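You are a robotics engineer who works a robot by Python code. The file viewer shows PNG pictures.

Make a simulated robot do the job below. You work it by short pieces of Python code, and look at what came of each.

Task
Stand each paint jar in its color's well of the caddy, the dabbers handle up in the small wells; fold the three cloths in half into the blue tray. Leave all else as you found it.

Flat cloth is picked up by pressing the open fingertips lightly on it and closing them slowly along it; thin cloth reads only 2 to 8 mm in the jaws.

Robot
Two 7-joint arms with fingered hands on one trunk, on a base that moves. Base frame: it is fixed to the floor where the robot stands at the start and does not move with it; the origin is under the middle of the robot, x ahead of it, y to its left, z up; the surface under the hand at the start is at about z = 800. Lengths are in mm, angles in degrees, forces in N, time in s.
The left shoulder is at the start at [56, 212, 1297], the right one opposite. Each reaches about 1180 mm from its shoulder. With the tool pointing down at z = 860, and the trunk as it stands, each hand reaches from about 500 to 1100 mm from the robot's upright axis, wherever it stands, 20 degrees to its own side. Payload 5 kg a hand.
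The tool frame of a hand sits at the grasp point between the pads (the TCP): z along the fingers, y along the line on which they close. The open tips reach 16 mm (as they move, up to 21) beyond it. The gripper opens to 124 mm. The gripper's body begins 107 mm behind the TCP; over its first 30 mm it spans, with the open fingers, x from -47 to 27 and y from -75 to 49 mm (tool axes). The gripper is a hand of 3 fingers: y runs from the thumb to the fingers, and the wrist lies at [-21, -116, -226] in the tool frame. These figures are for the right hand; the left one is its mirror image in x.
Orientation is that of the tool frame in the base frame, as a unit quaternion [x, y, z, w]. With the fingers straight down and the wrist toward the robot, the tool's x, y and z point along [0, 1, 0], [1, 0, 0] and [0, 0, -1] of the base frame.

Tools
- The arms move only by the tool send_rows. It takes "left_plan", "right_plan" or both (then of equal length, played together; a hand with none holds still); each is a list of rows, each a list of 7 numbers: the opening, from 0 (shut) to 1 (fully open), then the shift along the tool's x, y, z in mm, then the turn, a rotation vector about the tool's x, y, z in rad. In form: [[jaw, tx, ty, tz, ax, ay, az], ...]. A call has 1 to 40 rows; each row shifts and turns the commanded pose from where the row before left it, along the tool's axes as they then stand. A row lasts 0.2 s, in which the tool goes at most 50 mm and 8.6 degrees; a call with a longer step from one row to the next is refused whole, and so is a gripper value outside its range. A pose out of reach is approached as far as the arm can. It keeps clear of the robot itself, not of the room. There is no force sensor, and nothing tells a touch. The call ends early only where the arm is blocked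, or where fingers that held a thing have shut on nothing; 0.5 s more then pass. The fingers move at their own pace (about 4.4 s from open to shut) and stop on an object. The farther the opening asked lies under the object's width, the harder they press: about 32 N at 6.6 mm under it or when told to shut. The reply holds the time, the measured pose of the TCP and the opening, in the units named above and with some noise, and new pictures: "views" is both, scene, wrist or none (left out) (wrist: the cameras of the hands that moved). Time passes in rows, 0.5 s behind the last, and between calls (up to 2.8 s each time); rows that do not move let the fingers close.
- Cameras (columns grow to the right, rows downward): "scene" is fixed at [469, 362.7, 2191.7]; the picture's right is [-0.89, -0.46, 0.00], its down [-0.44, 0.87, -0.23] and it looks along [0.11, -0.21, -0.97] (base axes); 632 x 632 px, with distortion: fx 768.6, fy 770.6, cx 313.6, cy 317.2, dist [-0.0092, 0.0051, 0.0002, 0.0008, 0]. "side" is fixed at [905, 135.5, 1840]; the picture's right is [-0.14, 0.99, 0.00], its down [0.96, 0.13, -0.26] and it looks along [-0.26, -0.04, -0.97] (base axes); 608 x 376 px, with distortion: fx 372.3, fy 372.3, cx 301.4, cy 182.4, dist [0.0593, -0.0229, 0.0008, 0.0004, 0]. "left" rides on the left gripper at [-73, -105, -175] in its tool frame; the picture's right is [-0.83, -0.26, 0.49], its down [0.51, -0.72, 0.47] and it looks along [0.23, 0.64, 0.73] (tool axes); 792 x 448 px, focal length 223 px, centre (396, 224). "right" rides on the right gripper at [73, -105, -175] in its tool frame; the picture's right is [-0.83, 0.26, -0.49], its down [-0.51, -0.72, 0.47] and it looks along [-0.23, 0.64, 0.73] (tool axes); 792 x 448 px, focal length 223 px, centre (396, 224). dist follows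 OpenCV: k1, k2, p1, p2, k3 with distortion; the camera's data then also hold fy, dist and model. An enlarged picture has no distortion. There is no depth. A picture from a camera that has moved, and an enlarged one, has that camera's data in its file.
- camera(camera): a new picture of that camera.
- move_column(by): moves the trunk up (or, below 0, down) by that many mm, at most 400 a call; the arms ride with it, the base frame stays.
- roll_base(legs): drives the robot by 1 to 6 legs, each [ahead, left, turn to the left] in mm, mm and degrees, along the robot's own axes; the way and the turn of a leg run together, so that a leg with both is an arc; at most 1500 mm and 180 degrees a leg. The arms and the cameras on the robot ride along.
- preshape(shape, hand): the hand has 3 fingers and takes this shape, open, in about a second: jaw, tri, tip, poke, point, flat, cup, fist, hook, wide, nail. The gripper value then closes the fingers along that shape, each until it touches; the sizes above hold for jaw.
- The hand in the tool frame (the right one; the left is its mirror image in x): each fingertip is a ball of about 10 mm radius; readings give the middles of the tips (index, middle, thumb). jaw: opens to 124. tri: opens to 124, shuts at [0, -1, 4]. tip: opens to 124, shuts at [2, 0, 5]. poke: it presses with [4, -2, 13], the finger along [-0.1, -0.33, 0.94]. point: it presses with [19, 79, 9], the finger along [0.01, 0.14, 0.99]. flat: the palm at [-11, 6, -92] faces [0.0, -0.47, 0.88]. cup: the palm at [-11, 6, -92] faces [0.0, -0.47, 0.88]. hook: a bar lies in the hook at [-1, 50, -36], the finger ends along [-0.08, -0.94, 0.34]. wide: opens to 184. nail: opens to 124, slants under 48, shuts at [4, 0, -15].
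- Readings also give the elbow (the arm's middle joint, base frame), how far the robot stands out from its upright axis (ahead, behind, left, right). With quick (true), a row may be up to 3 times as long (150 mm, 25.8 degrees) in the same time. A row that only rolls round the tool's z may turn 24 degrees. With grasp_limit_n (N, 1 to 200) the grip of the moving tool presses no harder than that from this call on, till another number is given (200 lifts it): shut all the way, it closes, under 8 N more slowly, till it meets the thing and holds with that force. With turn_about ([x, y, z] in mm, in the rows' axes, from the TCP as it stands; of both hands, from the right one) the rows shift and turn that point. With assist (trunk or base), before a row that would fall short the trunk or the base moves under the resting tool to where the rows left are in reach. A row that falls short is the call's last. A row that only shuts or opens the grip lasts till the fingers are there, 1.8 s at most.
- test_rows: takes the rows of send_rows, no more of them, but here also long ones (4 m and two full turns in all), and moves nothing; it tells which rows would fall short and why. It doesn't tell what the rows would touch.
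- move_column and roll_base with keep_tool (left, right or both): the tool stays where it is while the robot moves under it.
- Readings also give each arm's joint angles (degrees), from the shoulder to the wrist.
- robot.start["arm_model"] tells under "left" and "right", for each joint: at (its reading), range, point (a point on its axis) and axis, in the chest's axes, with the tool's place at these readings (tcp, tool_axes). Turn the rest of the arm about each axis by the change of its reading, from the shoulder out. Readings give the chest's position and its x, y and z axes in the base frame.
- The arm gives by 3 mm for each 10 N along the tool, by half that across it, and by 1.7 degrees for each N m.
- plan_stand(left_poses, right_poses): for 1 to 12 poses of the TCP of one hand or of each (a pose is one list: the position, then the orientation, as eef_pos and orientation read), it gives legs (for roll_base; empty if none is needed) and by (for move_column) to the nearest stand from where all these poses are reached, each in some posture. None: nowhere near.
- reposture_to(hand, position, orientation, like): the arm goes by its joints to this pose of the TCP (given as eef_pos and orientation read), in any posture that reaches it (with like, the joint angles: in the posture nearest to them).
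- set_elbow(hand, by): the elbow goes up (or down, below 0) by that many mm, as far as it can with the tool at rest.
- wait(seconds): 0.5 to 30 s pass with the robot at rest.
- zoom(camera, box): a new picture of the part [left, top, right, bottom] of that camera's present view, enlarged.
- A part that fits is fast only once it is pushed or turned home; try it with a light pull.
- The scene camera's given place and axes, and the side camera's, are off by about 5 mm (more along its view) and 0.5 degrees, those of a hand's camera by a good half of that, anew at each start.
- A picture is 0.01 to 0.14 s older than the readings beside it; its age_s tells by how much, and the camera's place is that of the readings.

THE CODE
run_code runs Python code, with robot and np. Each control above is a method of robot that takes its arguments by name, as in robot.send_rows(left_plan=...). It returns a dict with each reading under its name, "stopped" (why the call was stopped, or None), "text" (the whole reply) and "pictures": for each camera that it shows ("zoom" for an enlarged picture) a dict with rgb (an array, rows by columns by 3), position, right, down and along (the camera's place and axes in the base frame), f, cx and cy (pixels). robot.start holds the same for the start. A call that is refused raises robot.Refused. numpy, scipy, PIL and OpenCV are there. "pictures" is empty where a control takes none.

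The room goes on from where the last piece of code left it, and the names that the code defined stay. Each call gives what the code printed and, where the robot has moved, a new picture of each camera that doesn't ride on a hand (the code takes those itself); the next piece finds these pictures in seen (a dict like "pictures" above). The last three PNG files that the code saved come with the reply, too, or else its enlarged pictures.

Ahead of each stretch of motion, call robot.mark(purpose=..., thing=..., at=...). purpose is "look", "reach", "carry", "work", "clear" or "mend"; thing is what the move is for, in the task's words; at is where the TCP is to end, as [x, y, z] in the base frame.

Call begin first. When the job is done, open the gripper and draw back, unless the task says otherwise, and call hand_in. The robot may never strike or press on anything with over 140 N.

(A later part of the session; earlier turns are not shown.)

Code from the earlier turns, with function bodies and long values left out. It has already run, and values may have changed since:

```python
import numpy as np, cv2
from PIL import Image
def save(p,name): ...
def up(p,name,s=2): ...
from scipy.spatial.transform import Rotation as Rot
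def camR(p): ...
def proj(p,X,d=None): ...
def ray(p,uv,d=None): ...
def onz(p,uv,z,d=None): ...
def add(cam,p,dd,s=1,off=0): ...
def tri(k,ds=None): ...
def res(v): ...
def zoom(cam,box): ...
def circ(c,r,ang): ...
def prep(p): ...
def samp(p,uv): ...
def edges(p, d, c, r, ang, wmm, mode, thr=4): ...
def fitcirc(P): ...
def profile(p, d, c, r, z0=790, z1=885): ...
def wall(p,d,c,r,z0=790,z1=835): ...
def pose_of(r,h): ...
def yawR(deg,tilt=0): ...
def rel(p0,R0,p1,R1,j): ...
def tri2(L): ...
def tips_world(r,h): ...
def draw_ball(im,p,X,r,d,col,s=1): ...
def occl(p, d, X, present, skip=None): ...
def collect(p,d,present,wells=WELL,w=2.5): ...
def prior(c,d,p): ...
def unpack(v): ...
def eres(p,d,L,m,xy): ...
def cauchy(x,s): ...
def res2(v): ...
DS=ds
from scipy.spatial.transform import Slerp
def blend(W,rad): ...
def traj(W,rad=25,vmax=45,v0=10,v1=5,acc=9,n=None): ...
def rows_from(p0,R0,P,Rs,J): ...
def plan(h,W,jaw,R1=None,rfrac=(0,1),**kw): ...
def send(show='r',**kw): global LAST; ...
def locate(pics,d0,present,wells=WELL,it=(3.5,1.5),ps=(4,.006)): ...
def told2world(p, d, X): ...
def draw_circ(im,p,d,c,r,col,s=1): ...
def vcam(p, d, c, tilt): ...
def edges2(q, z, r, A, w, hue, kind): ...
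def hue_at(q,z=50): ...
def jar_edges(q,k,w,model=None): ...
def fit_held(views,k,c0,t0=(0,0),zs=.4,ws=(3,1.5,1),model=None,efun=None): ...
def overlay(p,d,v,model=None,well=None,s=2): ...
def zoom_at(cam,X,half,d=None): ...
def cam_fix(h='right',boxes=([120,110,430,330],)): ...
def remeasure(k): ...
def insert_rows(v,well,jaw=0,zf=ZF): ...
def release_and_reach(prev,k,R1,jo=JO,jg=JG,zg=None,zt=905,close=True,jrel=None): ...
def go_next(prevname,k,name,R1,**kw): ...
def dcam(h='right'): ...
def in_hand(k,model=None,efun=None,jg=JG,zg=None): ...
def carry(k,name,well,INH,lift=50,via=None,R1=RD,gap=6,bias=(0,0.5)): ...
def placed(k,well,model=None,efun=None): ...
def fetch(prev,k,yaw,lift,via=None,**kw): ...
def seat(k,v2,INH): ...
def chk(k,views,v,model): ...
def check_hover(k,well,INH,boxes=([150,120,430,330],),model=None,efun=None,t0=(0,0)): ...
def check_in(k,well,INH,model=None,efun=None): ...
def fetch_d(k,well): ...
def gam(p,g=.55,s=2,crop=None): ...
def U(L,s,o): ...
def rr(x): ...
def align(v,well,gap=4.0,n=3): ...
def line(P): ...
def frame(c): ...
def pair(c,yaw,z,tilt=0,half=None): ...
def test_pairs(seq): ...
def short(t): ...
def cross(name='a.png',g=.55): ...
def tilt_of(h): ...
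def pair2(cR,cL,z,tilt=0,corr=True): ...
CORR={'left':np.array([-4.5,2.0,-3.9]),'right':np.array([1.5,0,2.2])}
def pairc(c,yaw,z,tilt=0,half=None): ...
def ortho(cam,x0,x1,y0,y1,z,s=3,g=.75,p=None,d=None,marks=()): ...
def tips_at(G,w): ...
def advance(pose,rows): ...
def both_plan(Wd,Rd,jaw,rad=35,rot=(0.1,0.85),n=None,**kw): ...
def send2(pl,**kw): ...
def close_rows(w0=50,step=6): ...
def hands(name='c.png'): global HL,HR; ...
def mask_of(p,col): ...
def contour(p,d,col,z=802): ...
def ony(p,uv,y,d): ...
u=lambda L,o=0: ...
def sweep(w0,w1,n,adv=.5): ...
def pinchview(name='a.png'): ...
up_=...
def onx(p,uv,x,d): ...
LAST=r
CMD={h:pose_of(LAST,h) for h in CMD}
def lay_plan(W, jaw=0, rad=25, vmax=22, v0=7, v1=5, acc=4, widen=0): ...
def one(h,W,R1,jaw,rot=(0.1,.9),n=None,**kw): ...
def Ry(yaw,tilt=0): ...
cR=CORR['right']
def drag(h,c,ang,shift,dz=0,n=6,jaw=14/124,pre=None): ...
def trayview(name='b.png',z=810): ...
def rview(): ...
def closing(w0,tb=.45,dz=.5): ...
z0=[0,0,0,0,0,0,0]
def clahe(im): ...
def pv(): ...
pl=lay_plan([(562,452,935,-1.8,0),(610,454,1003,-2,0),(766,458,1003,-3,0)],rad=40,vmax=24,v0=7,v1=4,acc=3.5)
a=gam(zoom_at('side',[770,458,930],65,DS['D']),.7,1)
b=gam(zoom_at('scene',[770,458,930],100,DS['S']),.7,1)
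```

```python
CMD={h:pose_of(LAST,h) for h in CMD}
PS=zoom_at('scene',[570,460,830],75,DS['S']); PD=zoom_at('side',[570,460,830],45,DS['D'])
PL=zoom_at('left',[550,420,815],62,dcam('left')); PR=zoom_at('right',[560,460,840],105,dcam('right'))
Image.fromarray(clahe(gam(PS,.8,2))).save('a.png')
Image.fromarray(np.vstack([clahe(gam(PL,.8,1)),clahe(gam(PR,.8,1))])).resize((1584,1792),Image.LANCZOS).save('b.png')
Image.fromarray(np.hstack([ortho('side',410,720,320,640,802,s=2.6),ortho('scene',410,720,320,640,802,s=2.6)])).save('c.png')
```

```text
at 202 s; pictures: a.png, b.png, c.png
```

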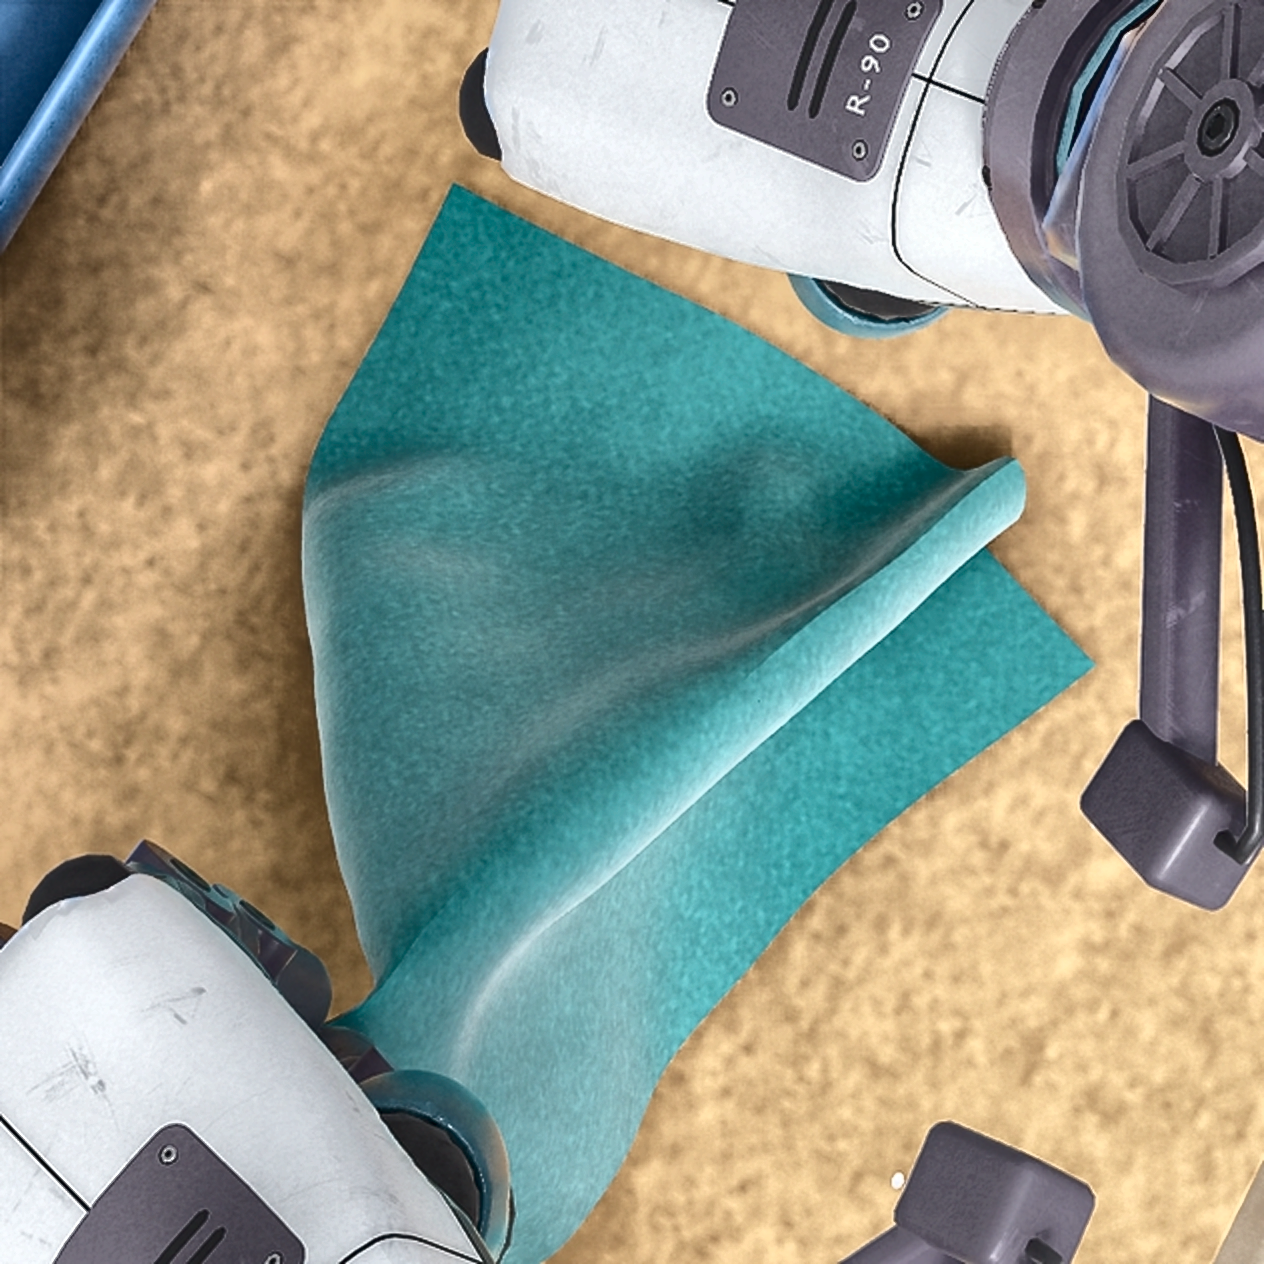

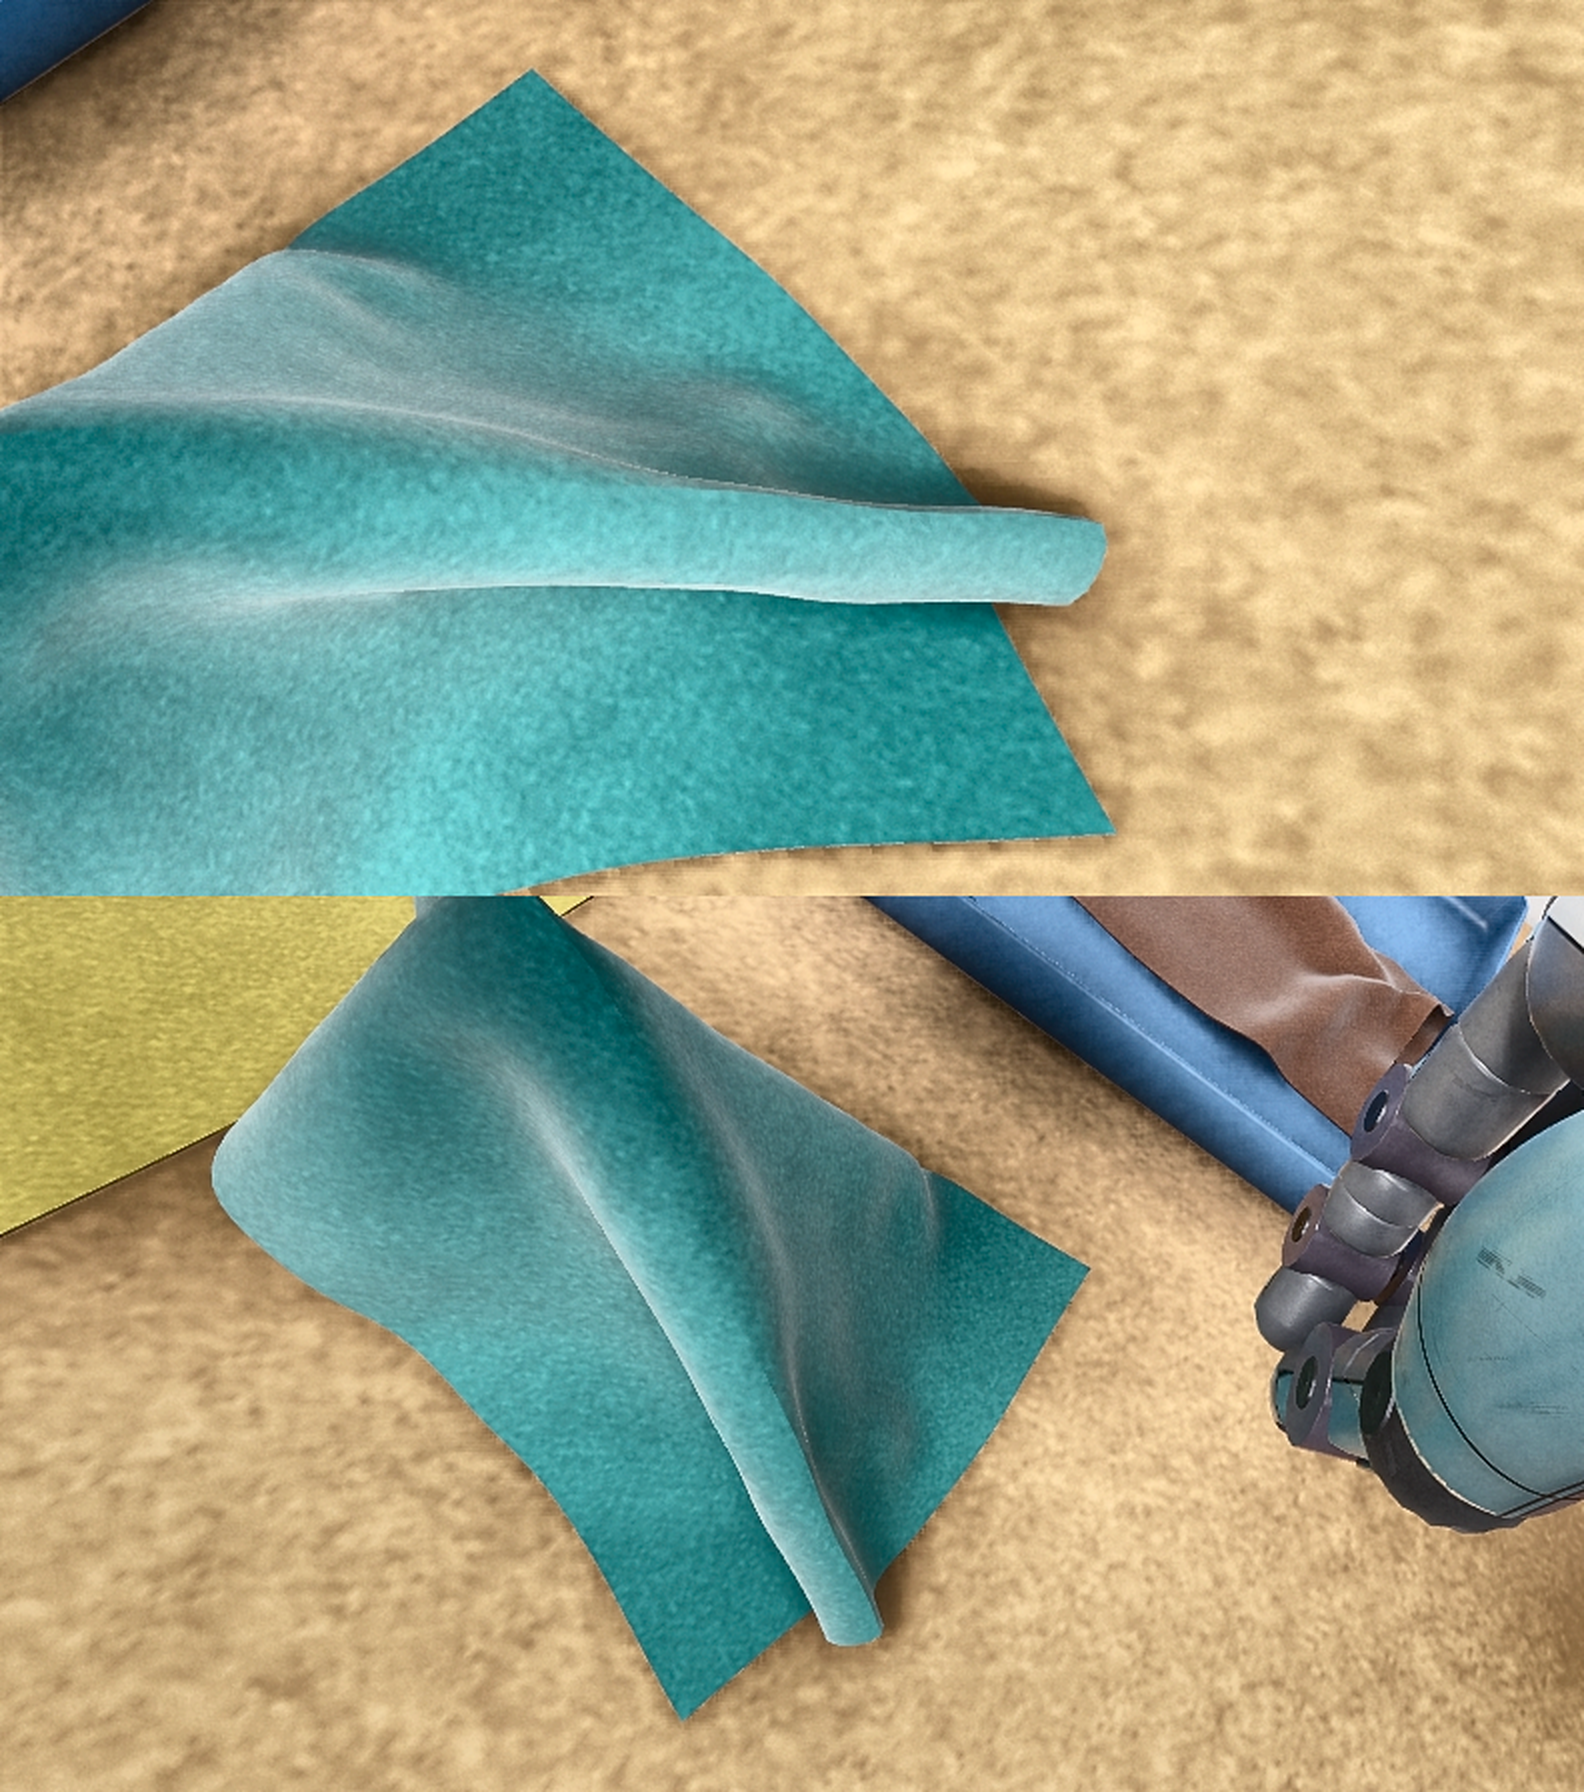

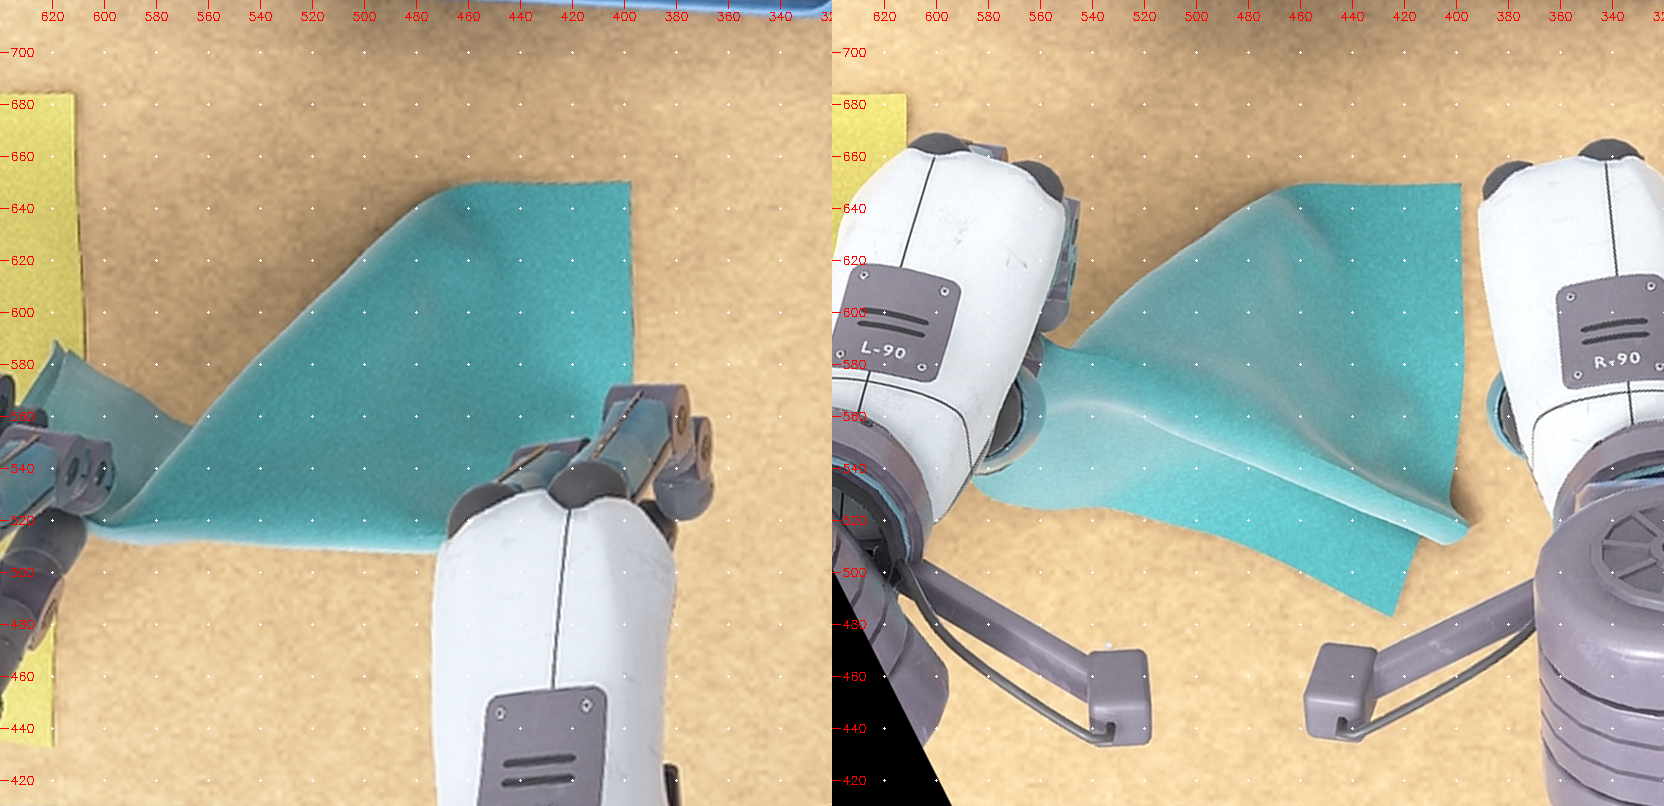

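```python
cL=CORR['left']
RL=CMD['left'][1]; RR=Ry(4)
Wd={'right':[np.array([598,420,885.])+cR,np.array([600,428,850.])+cR,np.array([600,428,822.])+cR],'left':[np.array([588,572,922.])+cL]}
pl=both_plan(Wd,{'left':RL,'right':RR},lambda h,i,P:0 if h=='left' else 14/124,rad=25,v0=6,v1=5,acc=6,vmax=32)
eR=advance(CMD['right'],pl['right_plan']); eL=advance(CMD['left'],pl['left_plan'])
f=np.array([0,0,.08,.22,.4,.6,.78,.92,1]); zz=[817.5,815.3]+[815.3]*7
pl['right_plan']+=rows_from(*eR,[np.array([600+60*a,428+2*a,z])+cR for a,z in zip(f,zz)],[Ry(4+4*a) for a in f],[14/124]*9)
pl['left_plan']+=rows_from(*eL,[np.array([588+10*a,572+12*a,922-20*a])+cL for a in f],[RL]*9,[0]*9)
print(len(pl['left_plan']),short(robot.test_rows(**pl)['text']))
robot.mark(purpose='mend',thing='teal cloth',at=[661.5,430,817.5])
r=send2(pl,views='none')
def tview(name='b.png',x0=410,x1=740,y0=330,y1=660):
    Image.fromarray(np.hstack([ortho('side',x0,x1,y0,y1,802,s=2.6),ortho('scene',x0,x1,y0,y1,802,s=2.6)])).save(name)
hands(); tview()
```

```text
18 every row is in reach
left t 206.5 [593.6, 586.1, 898.0] [0.753, 0.657, -0.004, -0.003] w 5.5 [[-8.2, 9.7, 4.4], [15.1, 8.5, 3.7], [-1.4, -8.4, 1.9]] elb [263.0, 989.1, 1008.0] stopped: None
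right t 206.5 [661.7, 429.5, 818.5] [0.657, 0.754, 0.001, 0.0] w 10.7 [[8.1, 11.6, 4.3], [-15.0, 14.1, 4.0], [0.3, -13.7, 2.8]] elb [446.0, -11.0, 1193.9] stopped: None
   left measured - commanded [ 0.1  0.1 -0.1] turn [-0.08  0.09 -0.  ]
   right measured - commanded [ 0.2 -0.5  1. ] turn [-0.09  0.08  0.13]
at 207 s; pictures: scene, side, c.png, b.png
```

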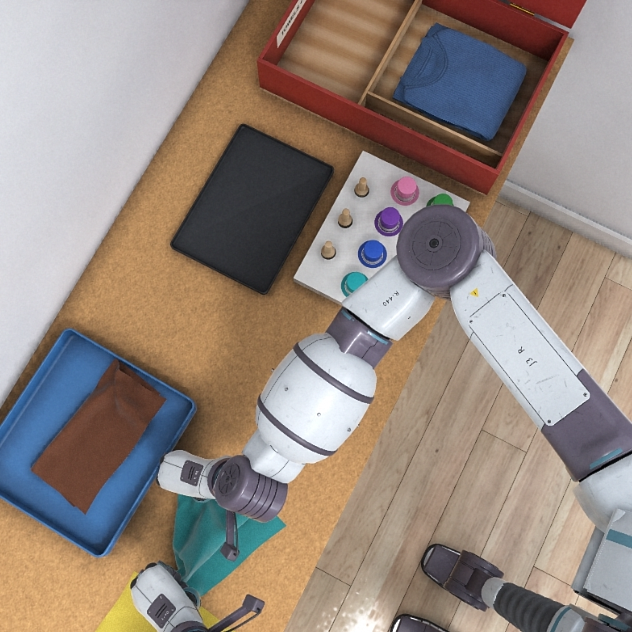

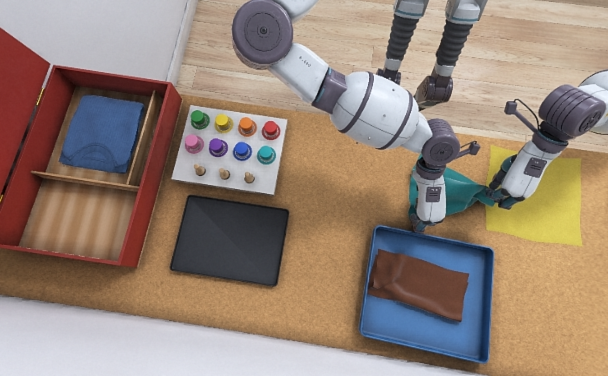

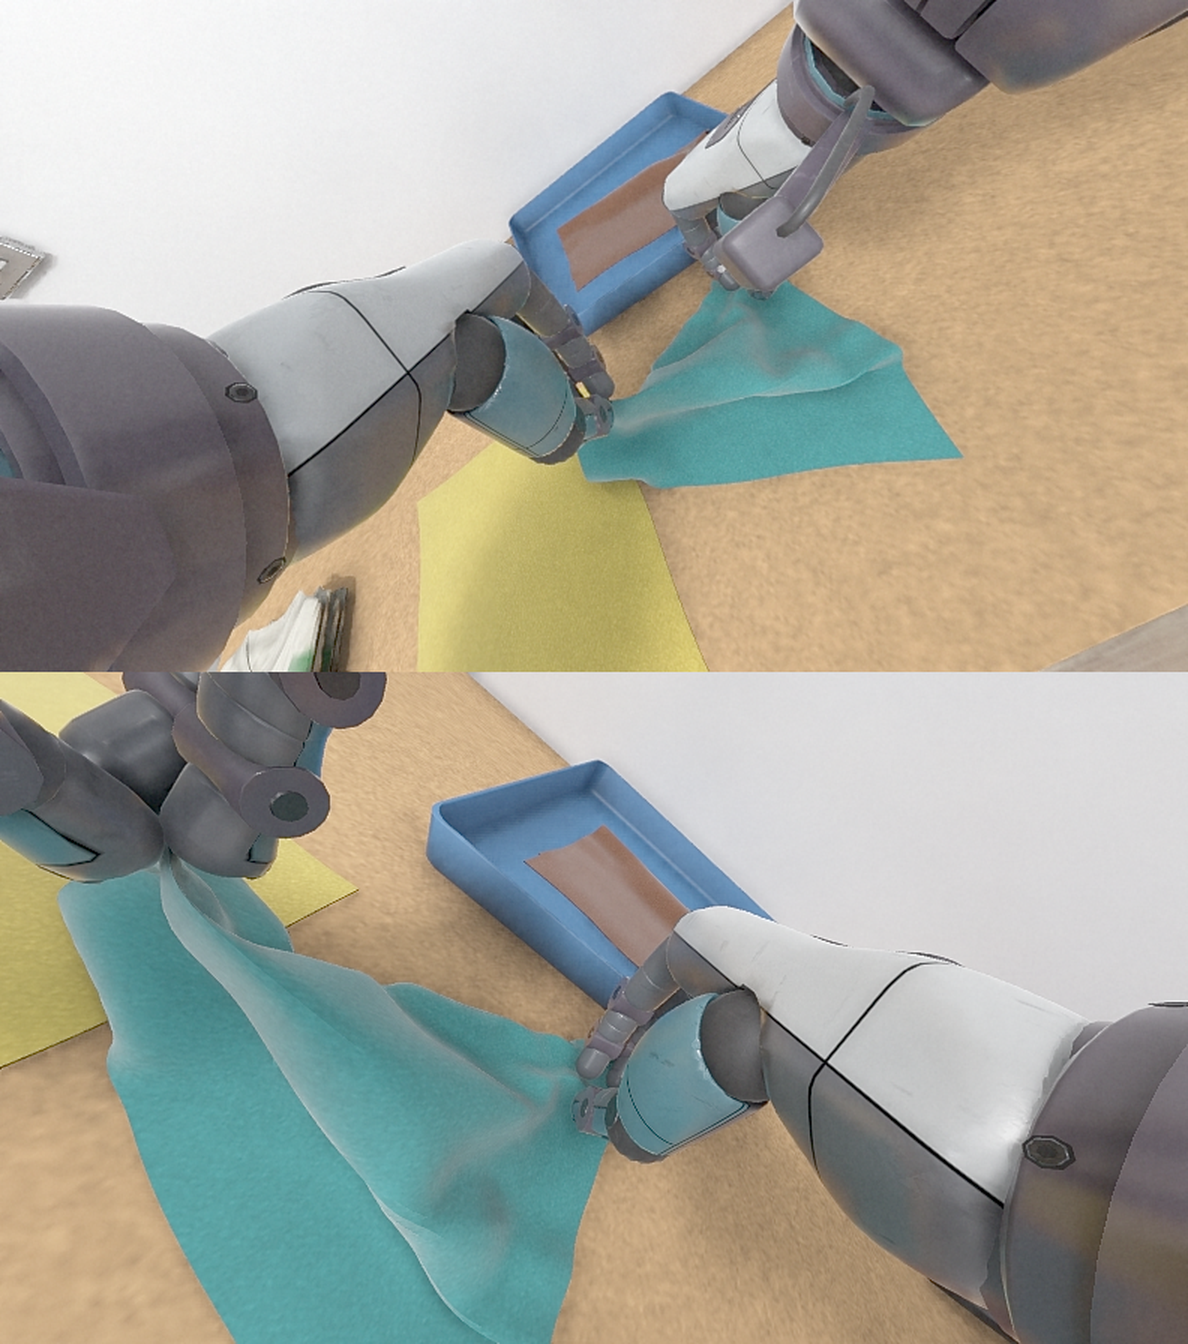

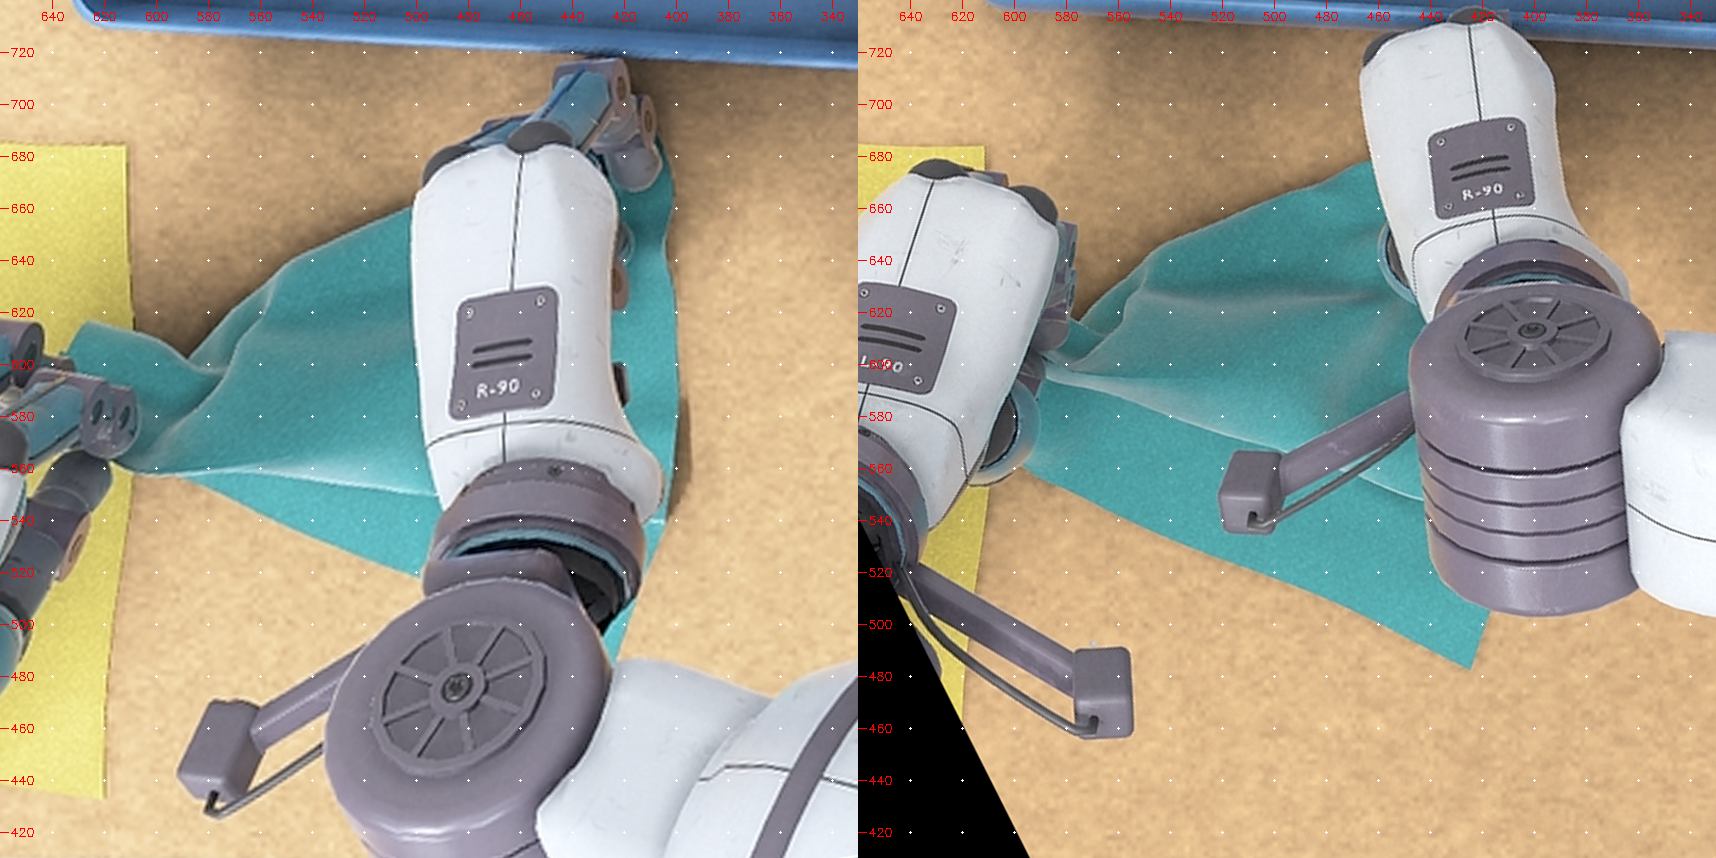

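```python
PL=zoom_at('left',[580,435,810],62,dcam('left')); PR=robot.camera(camera='right')['pictures']['right']
Image.fromarray(clahe(gam(PL,.8,2))).save('a.png')
Image.fromarray(np.hstack([clahe(ortho('left',460,740,370,560,802,s=3.5)),clahe(ortho('right',460,740,370,560,802,s=3.5,p=PR,d=dcam('right')))])).save('b.png')
```

```text
at 207 s; pictures: a.png, b.png
```

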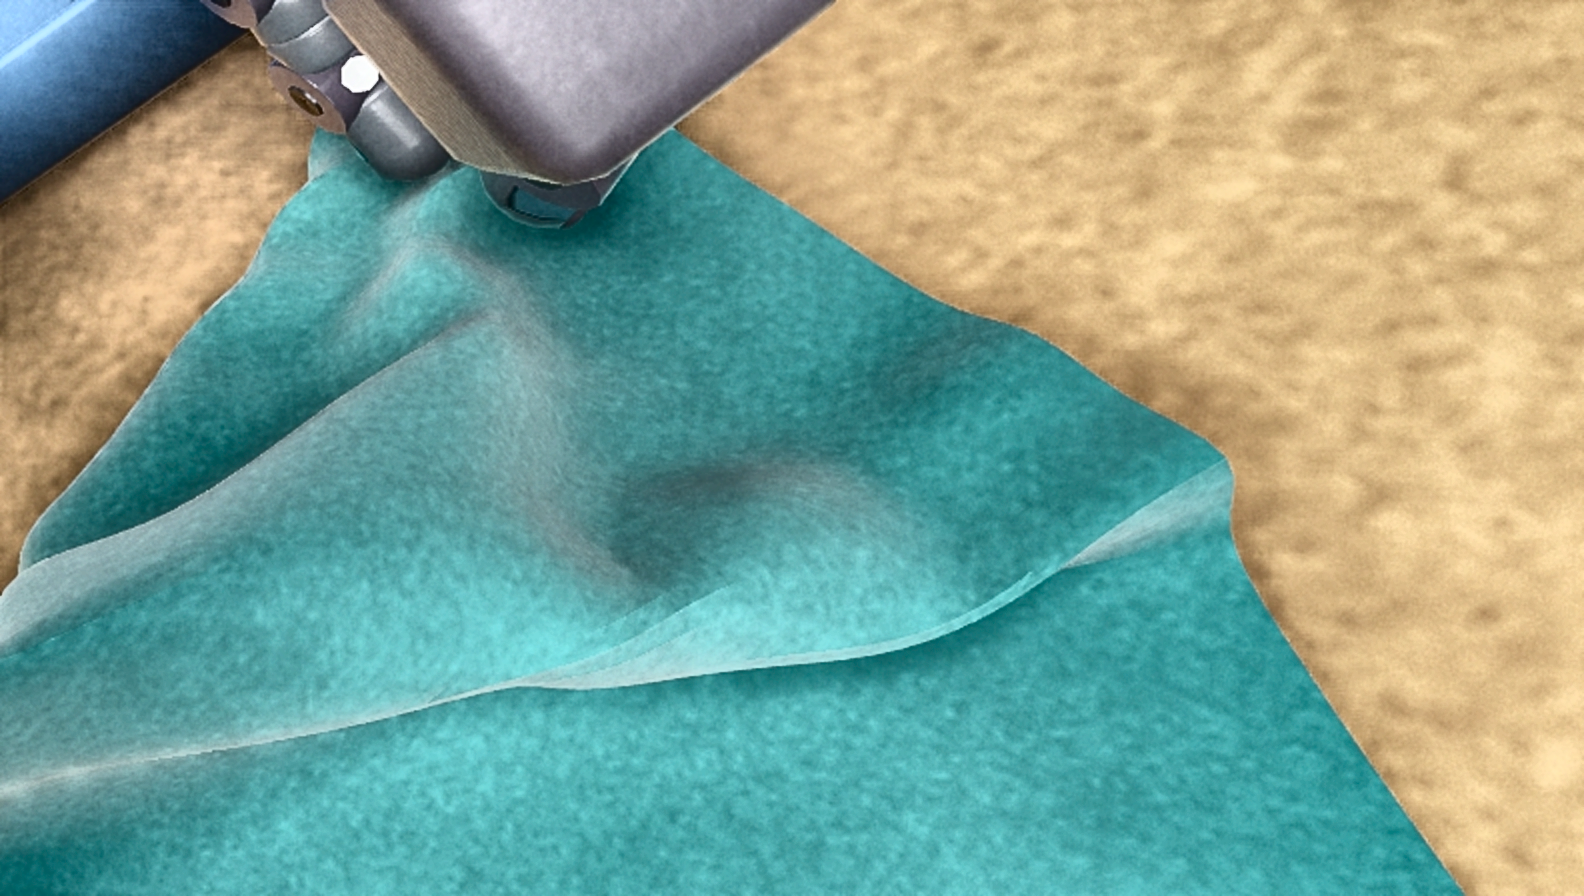

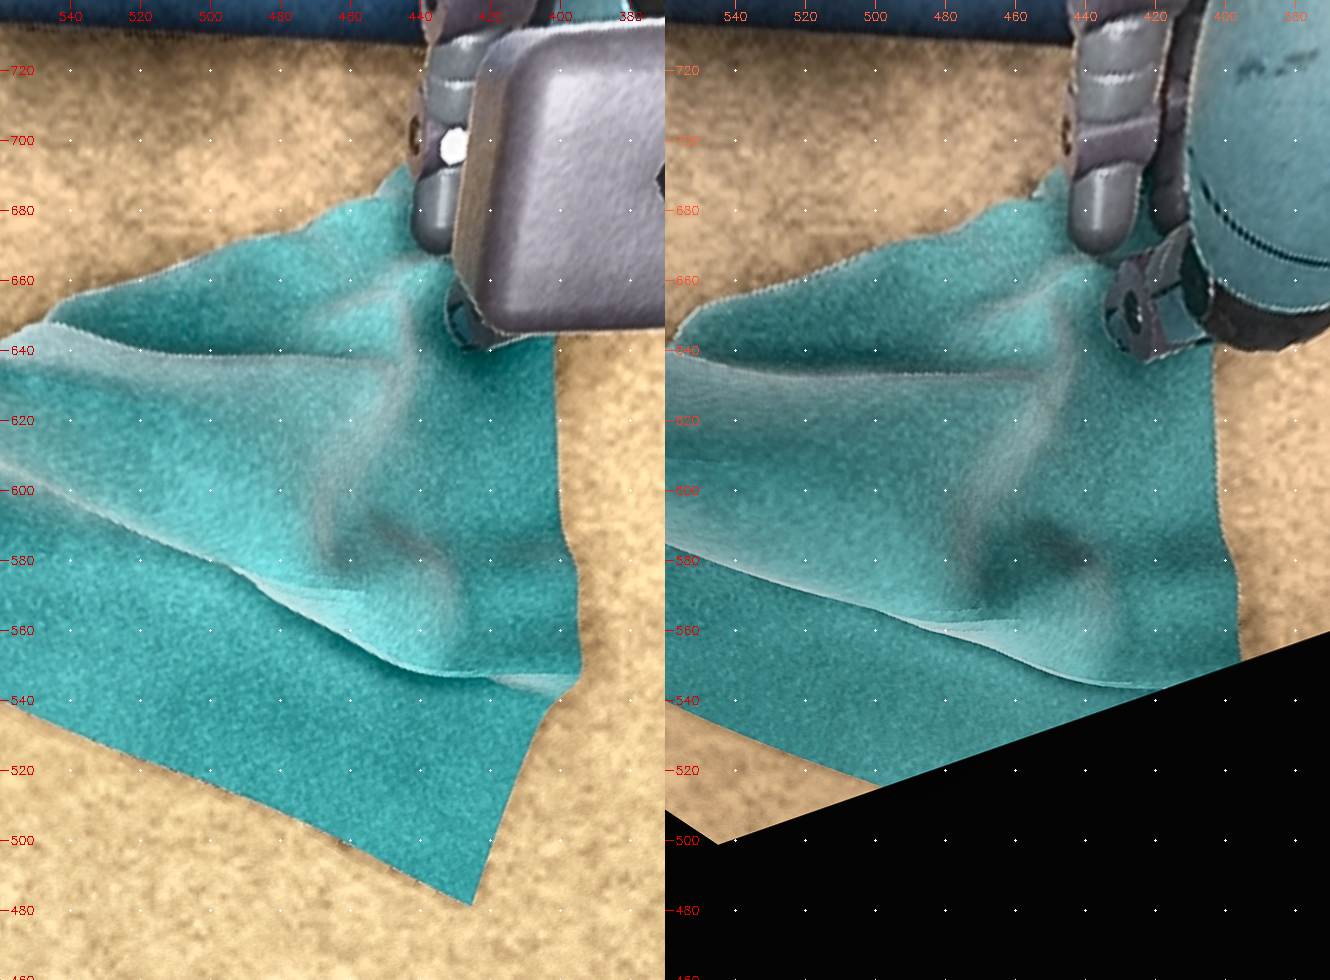

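```python
e=CMD['right']; w=e[0]-cR
rows=rows_from(*e,[w+[a,0,0]+cR for a in (4,11,17)]+[w+[17,0,5]+cR],[e[1]]*4,[14/124]*4)
e2=advance(e,rows); P,uu=traj([e2[0],np.array([672,430,838.])+cR,np.array([612,432,838.])+cR,np.array([602,432,826.])+cR],rad=12,v0=6,v1=4,acc=3,vmax=14,n=9)
Rf=Ry(4)*Rot.from_rotvec([-np.radians(.6),0,0]); sl=Slerp([0,1],Rot.concatenate([e[1],Rf]))
rows+=rows_from(*e2,P,[sl(float(u)) for u in uu],[62/124]*len(P))
print(len(rows),short(robot.test_rows(right_plan=rows)['text']))
robot.mark(purpose='mend',thing='teal cloth',at=[603.5,432,828])
r=send2({'right_plan':rows},views='none')
PL=zoom_at('left',[600,435,810],66,dcam('left')); PR=robot.camera(camera='right')['pictures']['right']
Image.fromarray(clahe(gam(PL,.8,2))).save('a.png')
pt,Rt=pose_of(LAST,'right'); tips=[pt-cR+Rt.apply(t) for t in LAST['right_fingertips']]; print(np.array(tips))
Image.fromarray(np.hstack([clahe(ortho('left',460,740,370,560,802,s=3.5,marks=tips)),clahe(ortho('right',460,740,370,560,802,s=3.5,p=PR,d=dcam('right'),marks=tips))])).save('c.png'); tview()
```

```text
13 every row is in reach
right t 209.6 [604.0, 431.4, 828.7] [0.682, 0.732, 0.003, 0.006] w 61.5 [[7.3, 39.6, 5.1], [-15.4, 40.7, 5.2], [-0.3, -42.1, 3.8]] elb [441.0, -16.9, 1187.0] stopped: None
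   right measured - commanded [ 0.5 -0.6  0.5] turn [-0.12 -0.27 -0.05]
[[641.55 441.46 821.86]
 [644.25 418.89 821.88]
 [560.58 428.11 822.17]]
at 210 s; pictures: scene, side, a.png, c.png, b.png
```

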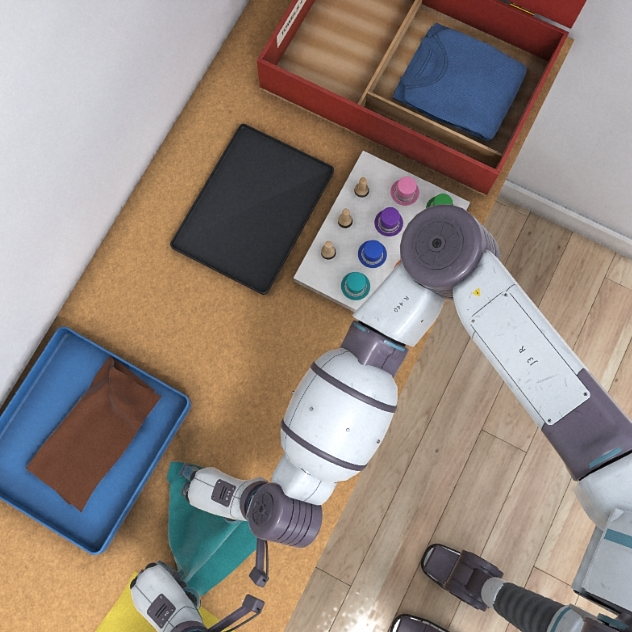

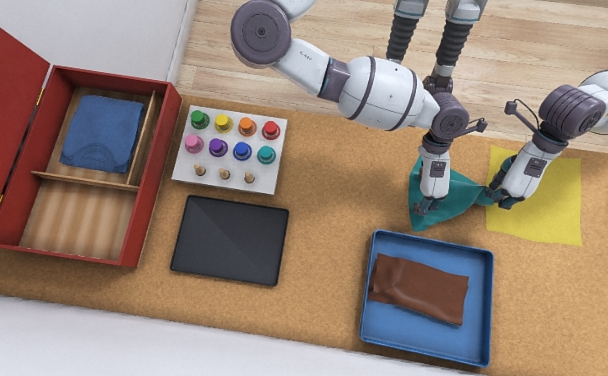

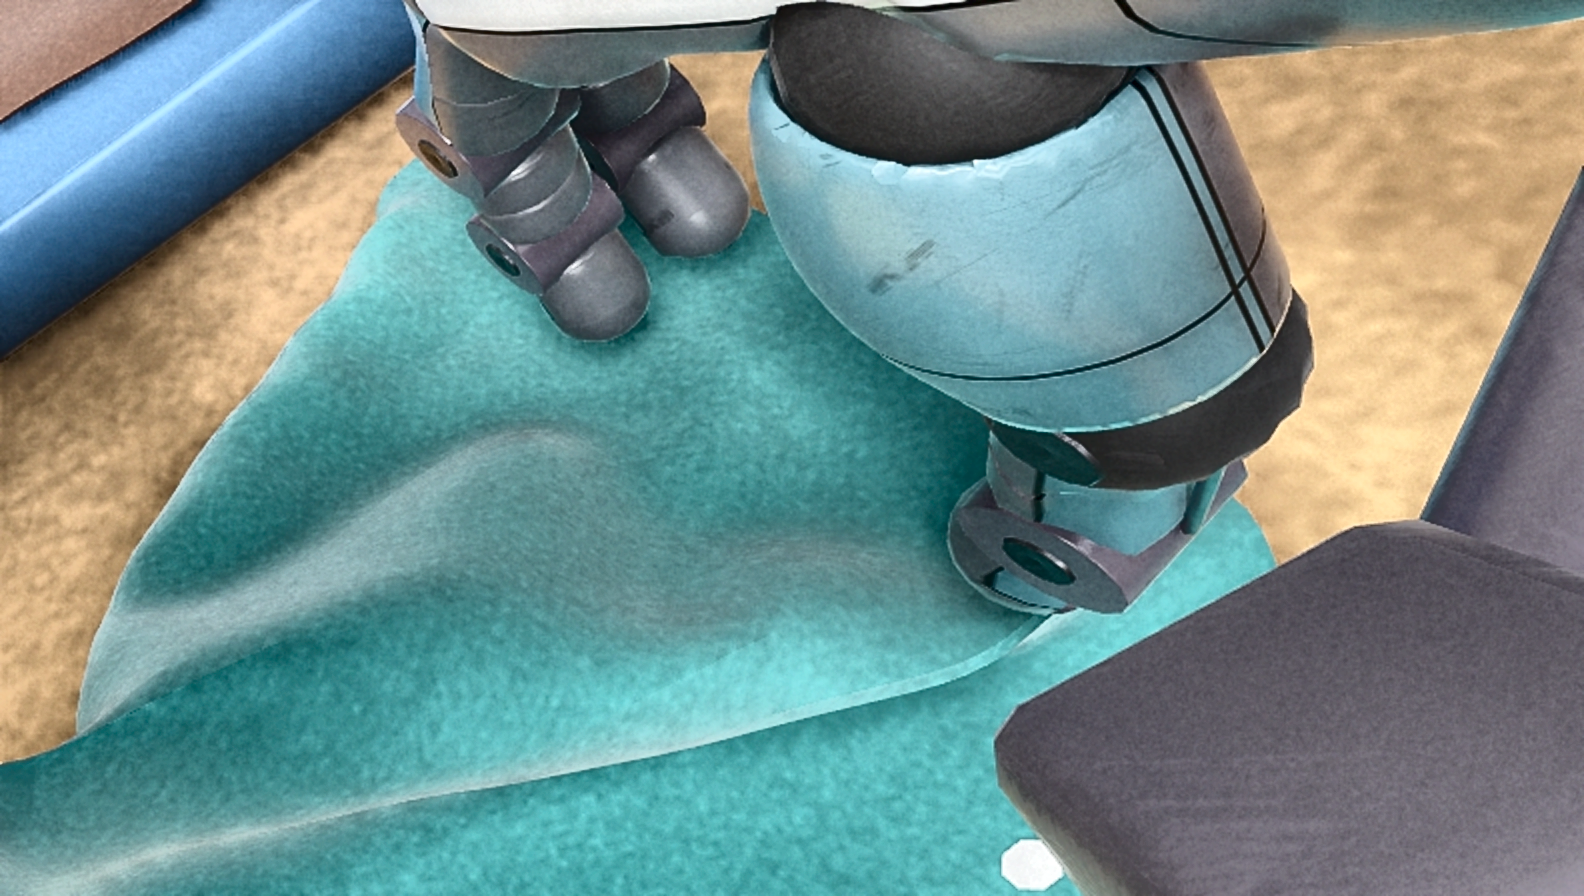

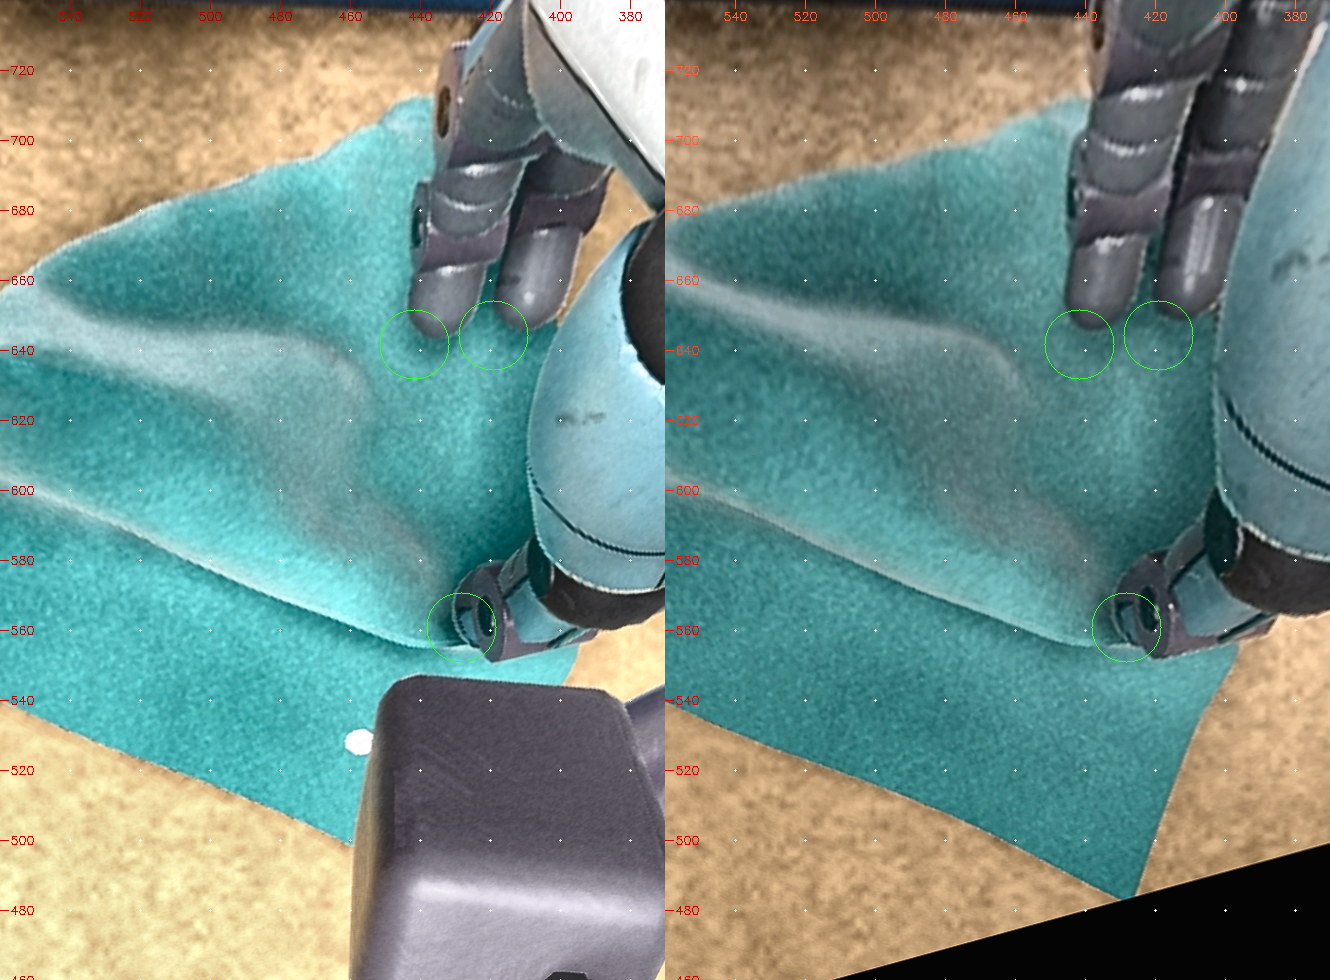

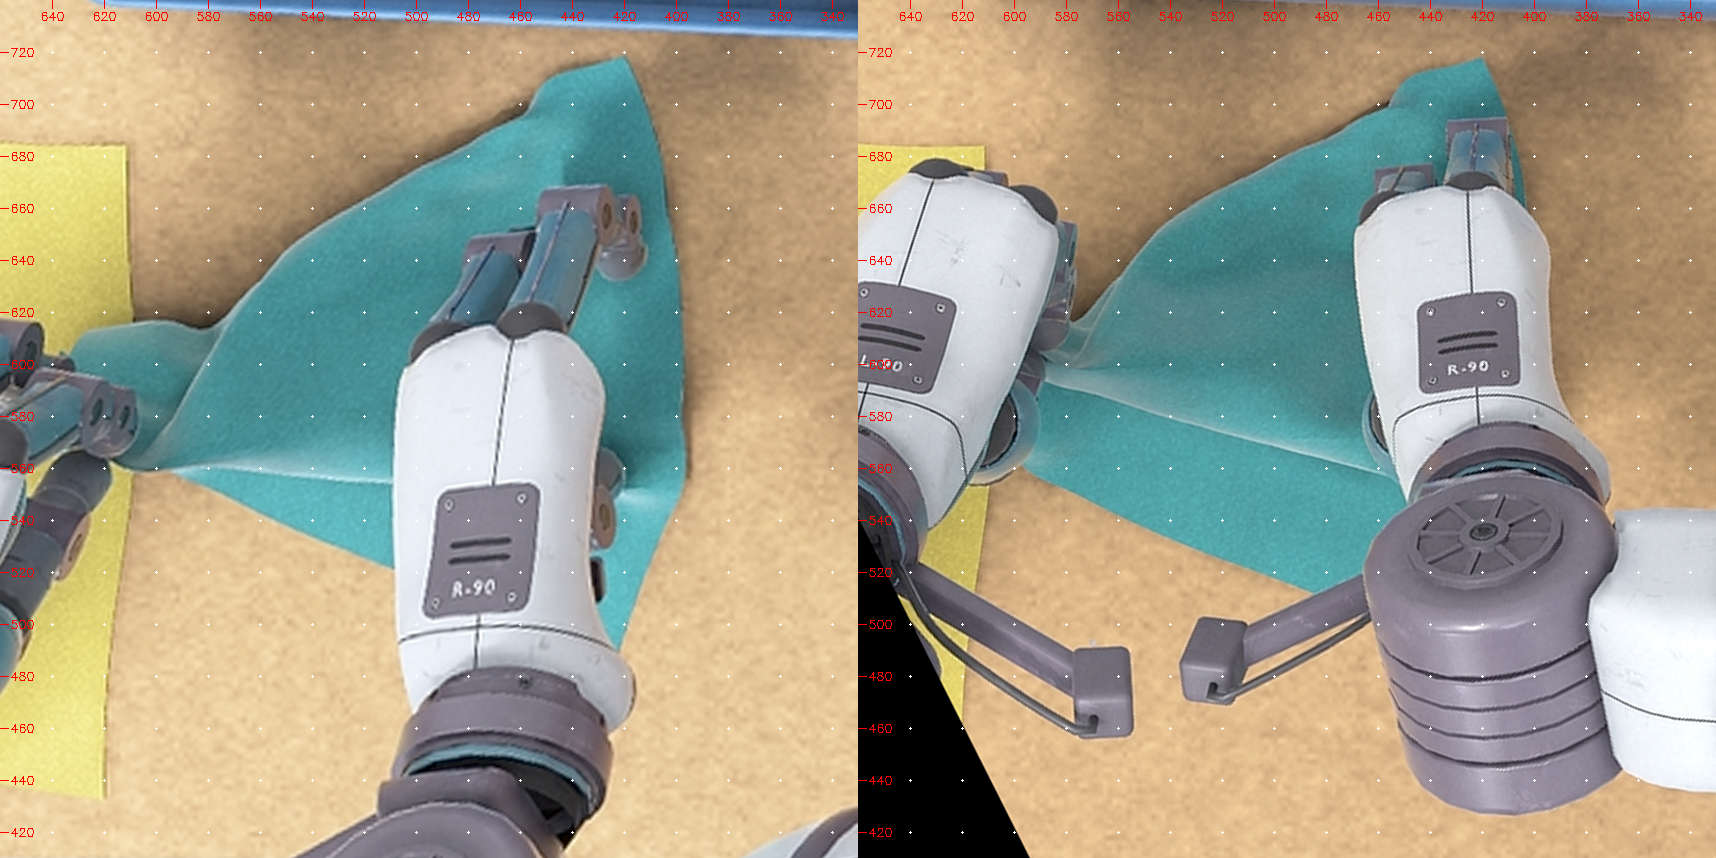

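```python
a=ortho('side',700,1060,270,640,840,s=2.4); b=ortho('scene',700,1060,270,640,840,s=2.4)
Image.fromarray(np.hstack([a,b])).save('c.png')
Rf=Ry(4)*Rot.from_rotvec([-np.radians(-.1),0,0])
rows=rows_from(*CMD['right'],[np.array([600,431,z])+cR for z in (821,816.5,813.8,812.5)],[Rf]*4,[62/124]*4)
robot.mark(purpose='mend',thing='teal cloth',at=[601.5,431,814.7])
r=send2({'right_plan':rows},views='none')
PL=zoom_at('left',[600,435,810],50,dcam('left')); PR=zoom_at('right',[600,440,810],60,dcam('right'))
Image.fromarray(np.vstack([clahe(gam(PL,.7,1)),clahe(gam(PR,.7,1))])).resize((1188,1344),Image.LANCZOS).save('a.png')
```

```text
right t 210.9 [601.5, 430.8, 819.1] [0.682, 0.731, 0.0, 0.001] w 62.7 [[9.2, 40.5, 5.7], [-15.9, 39.5, 5.6], [0.1, -42.9, 3.3]] elb [439.8, -16.0, 1181.8] stopped: None
   right measured - commanded [ 0.  -0.2  4.4] turn [-0.18 -0.08  0.03]
at 211 s; pictures: scene, side, c.png, a.png
```

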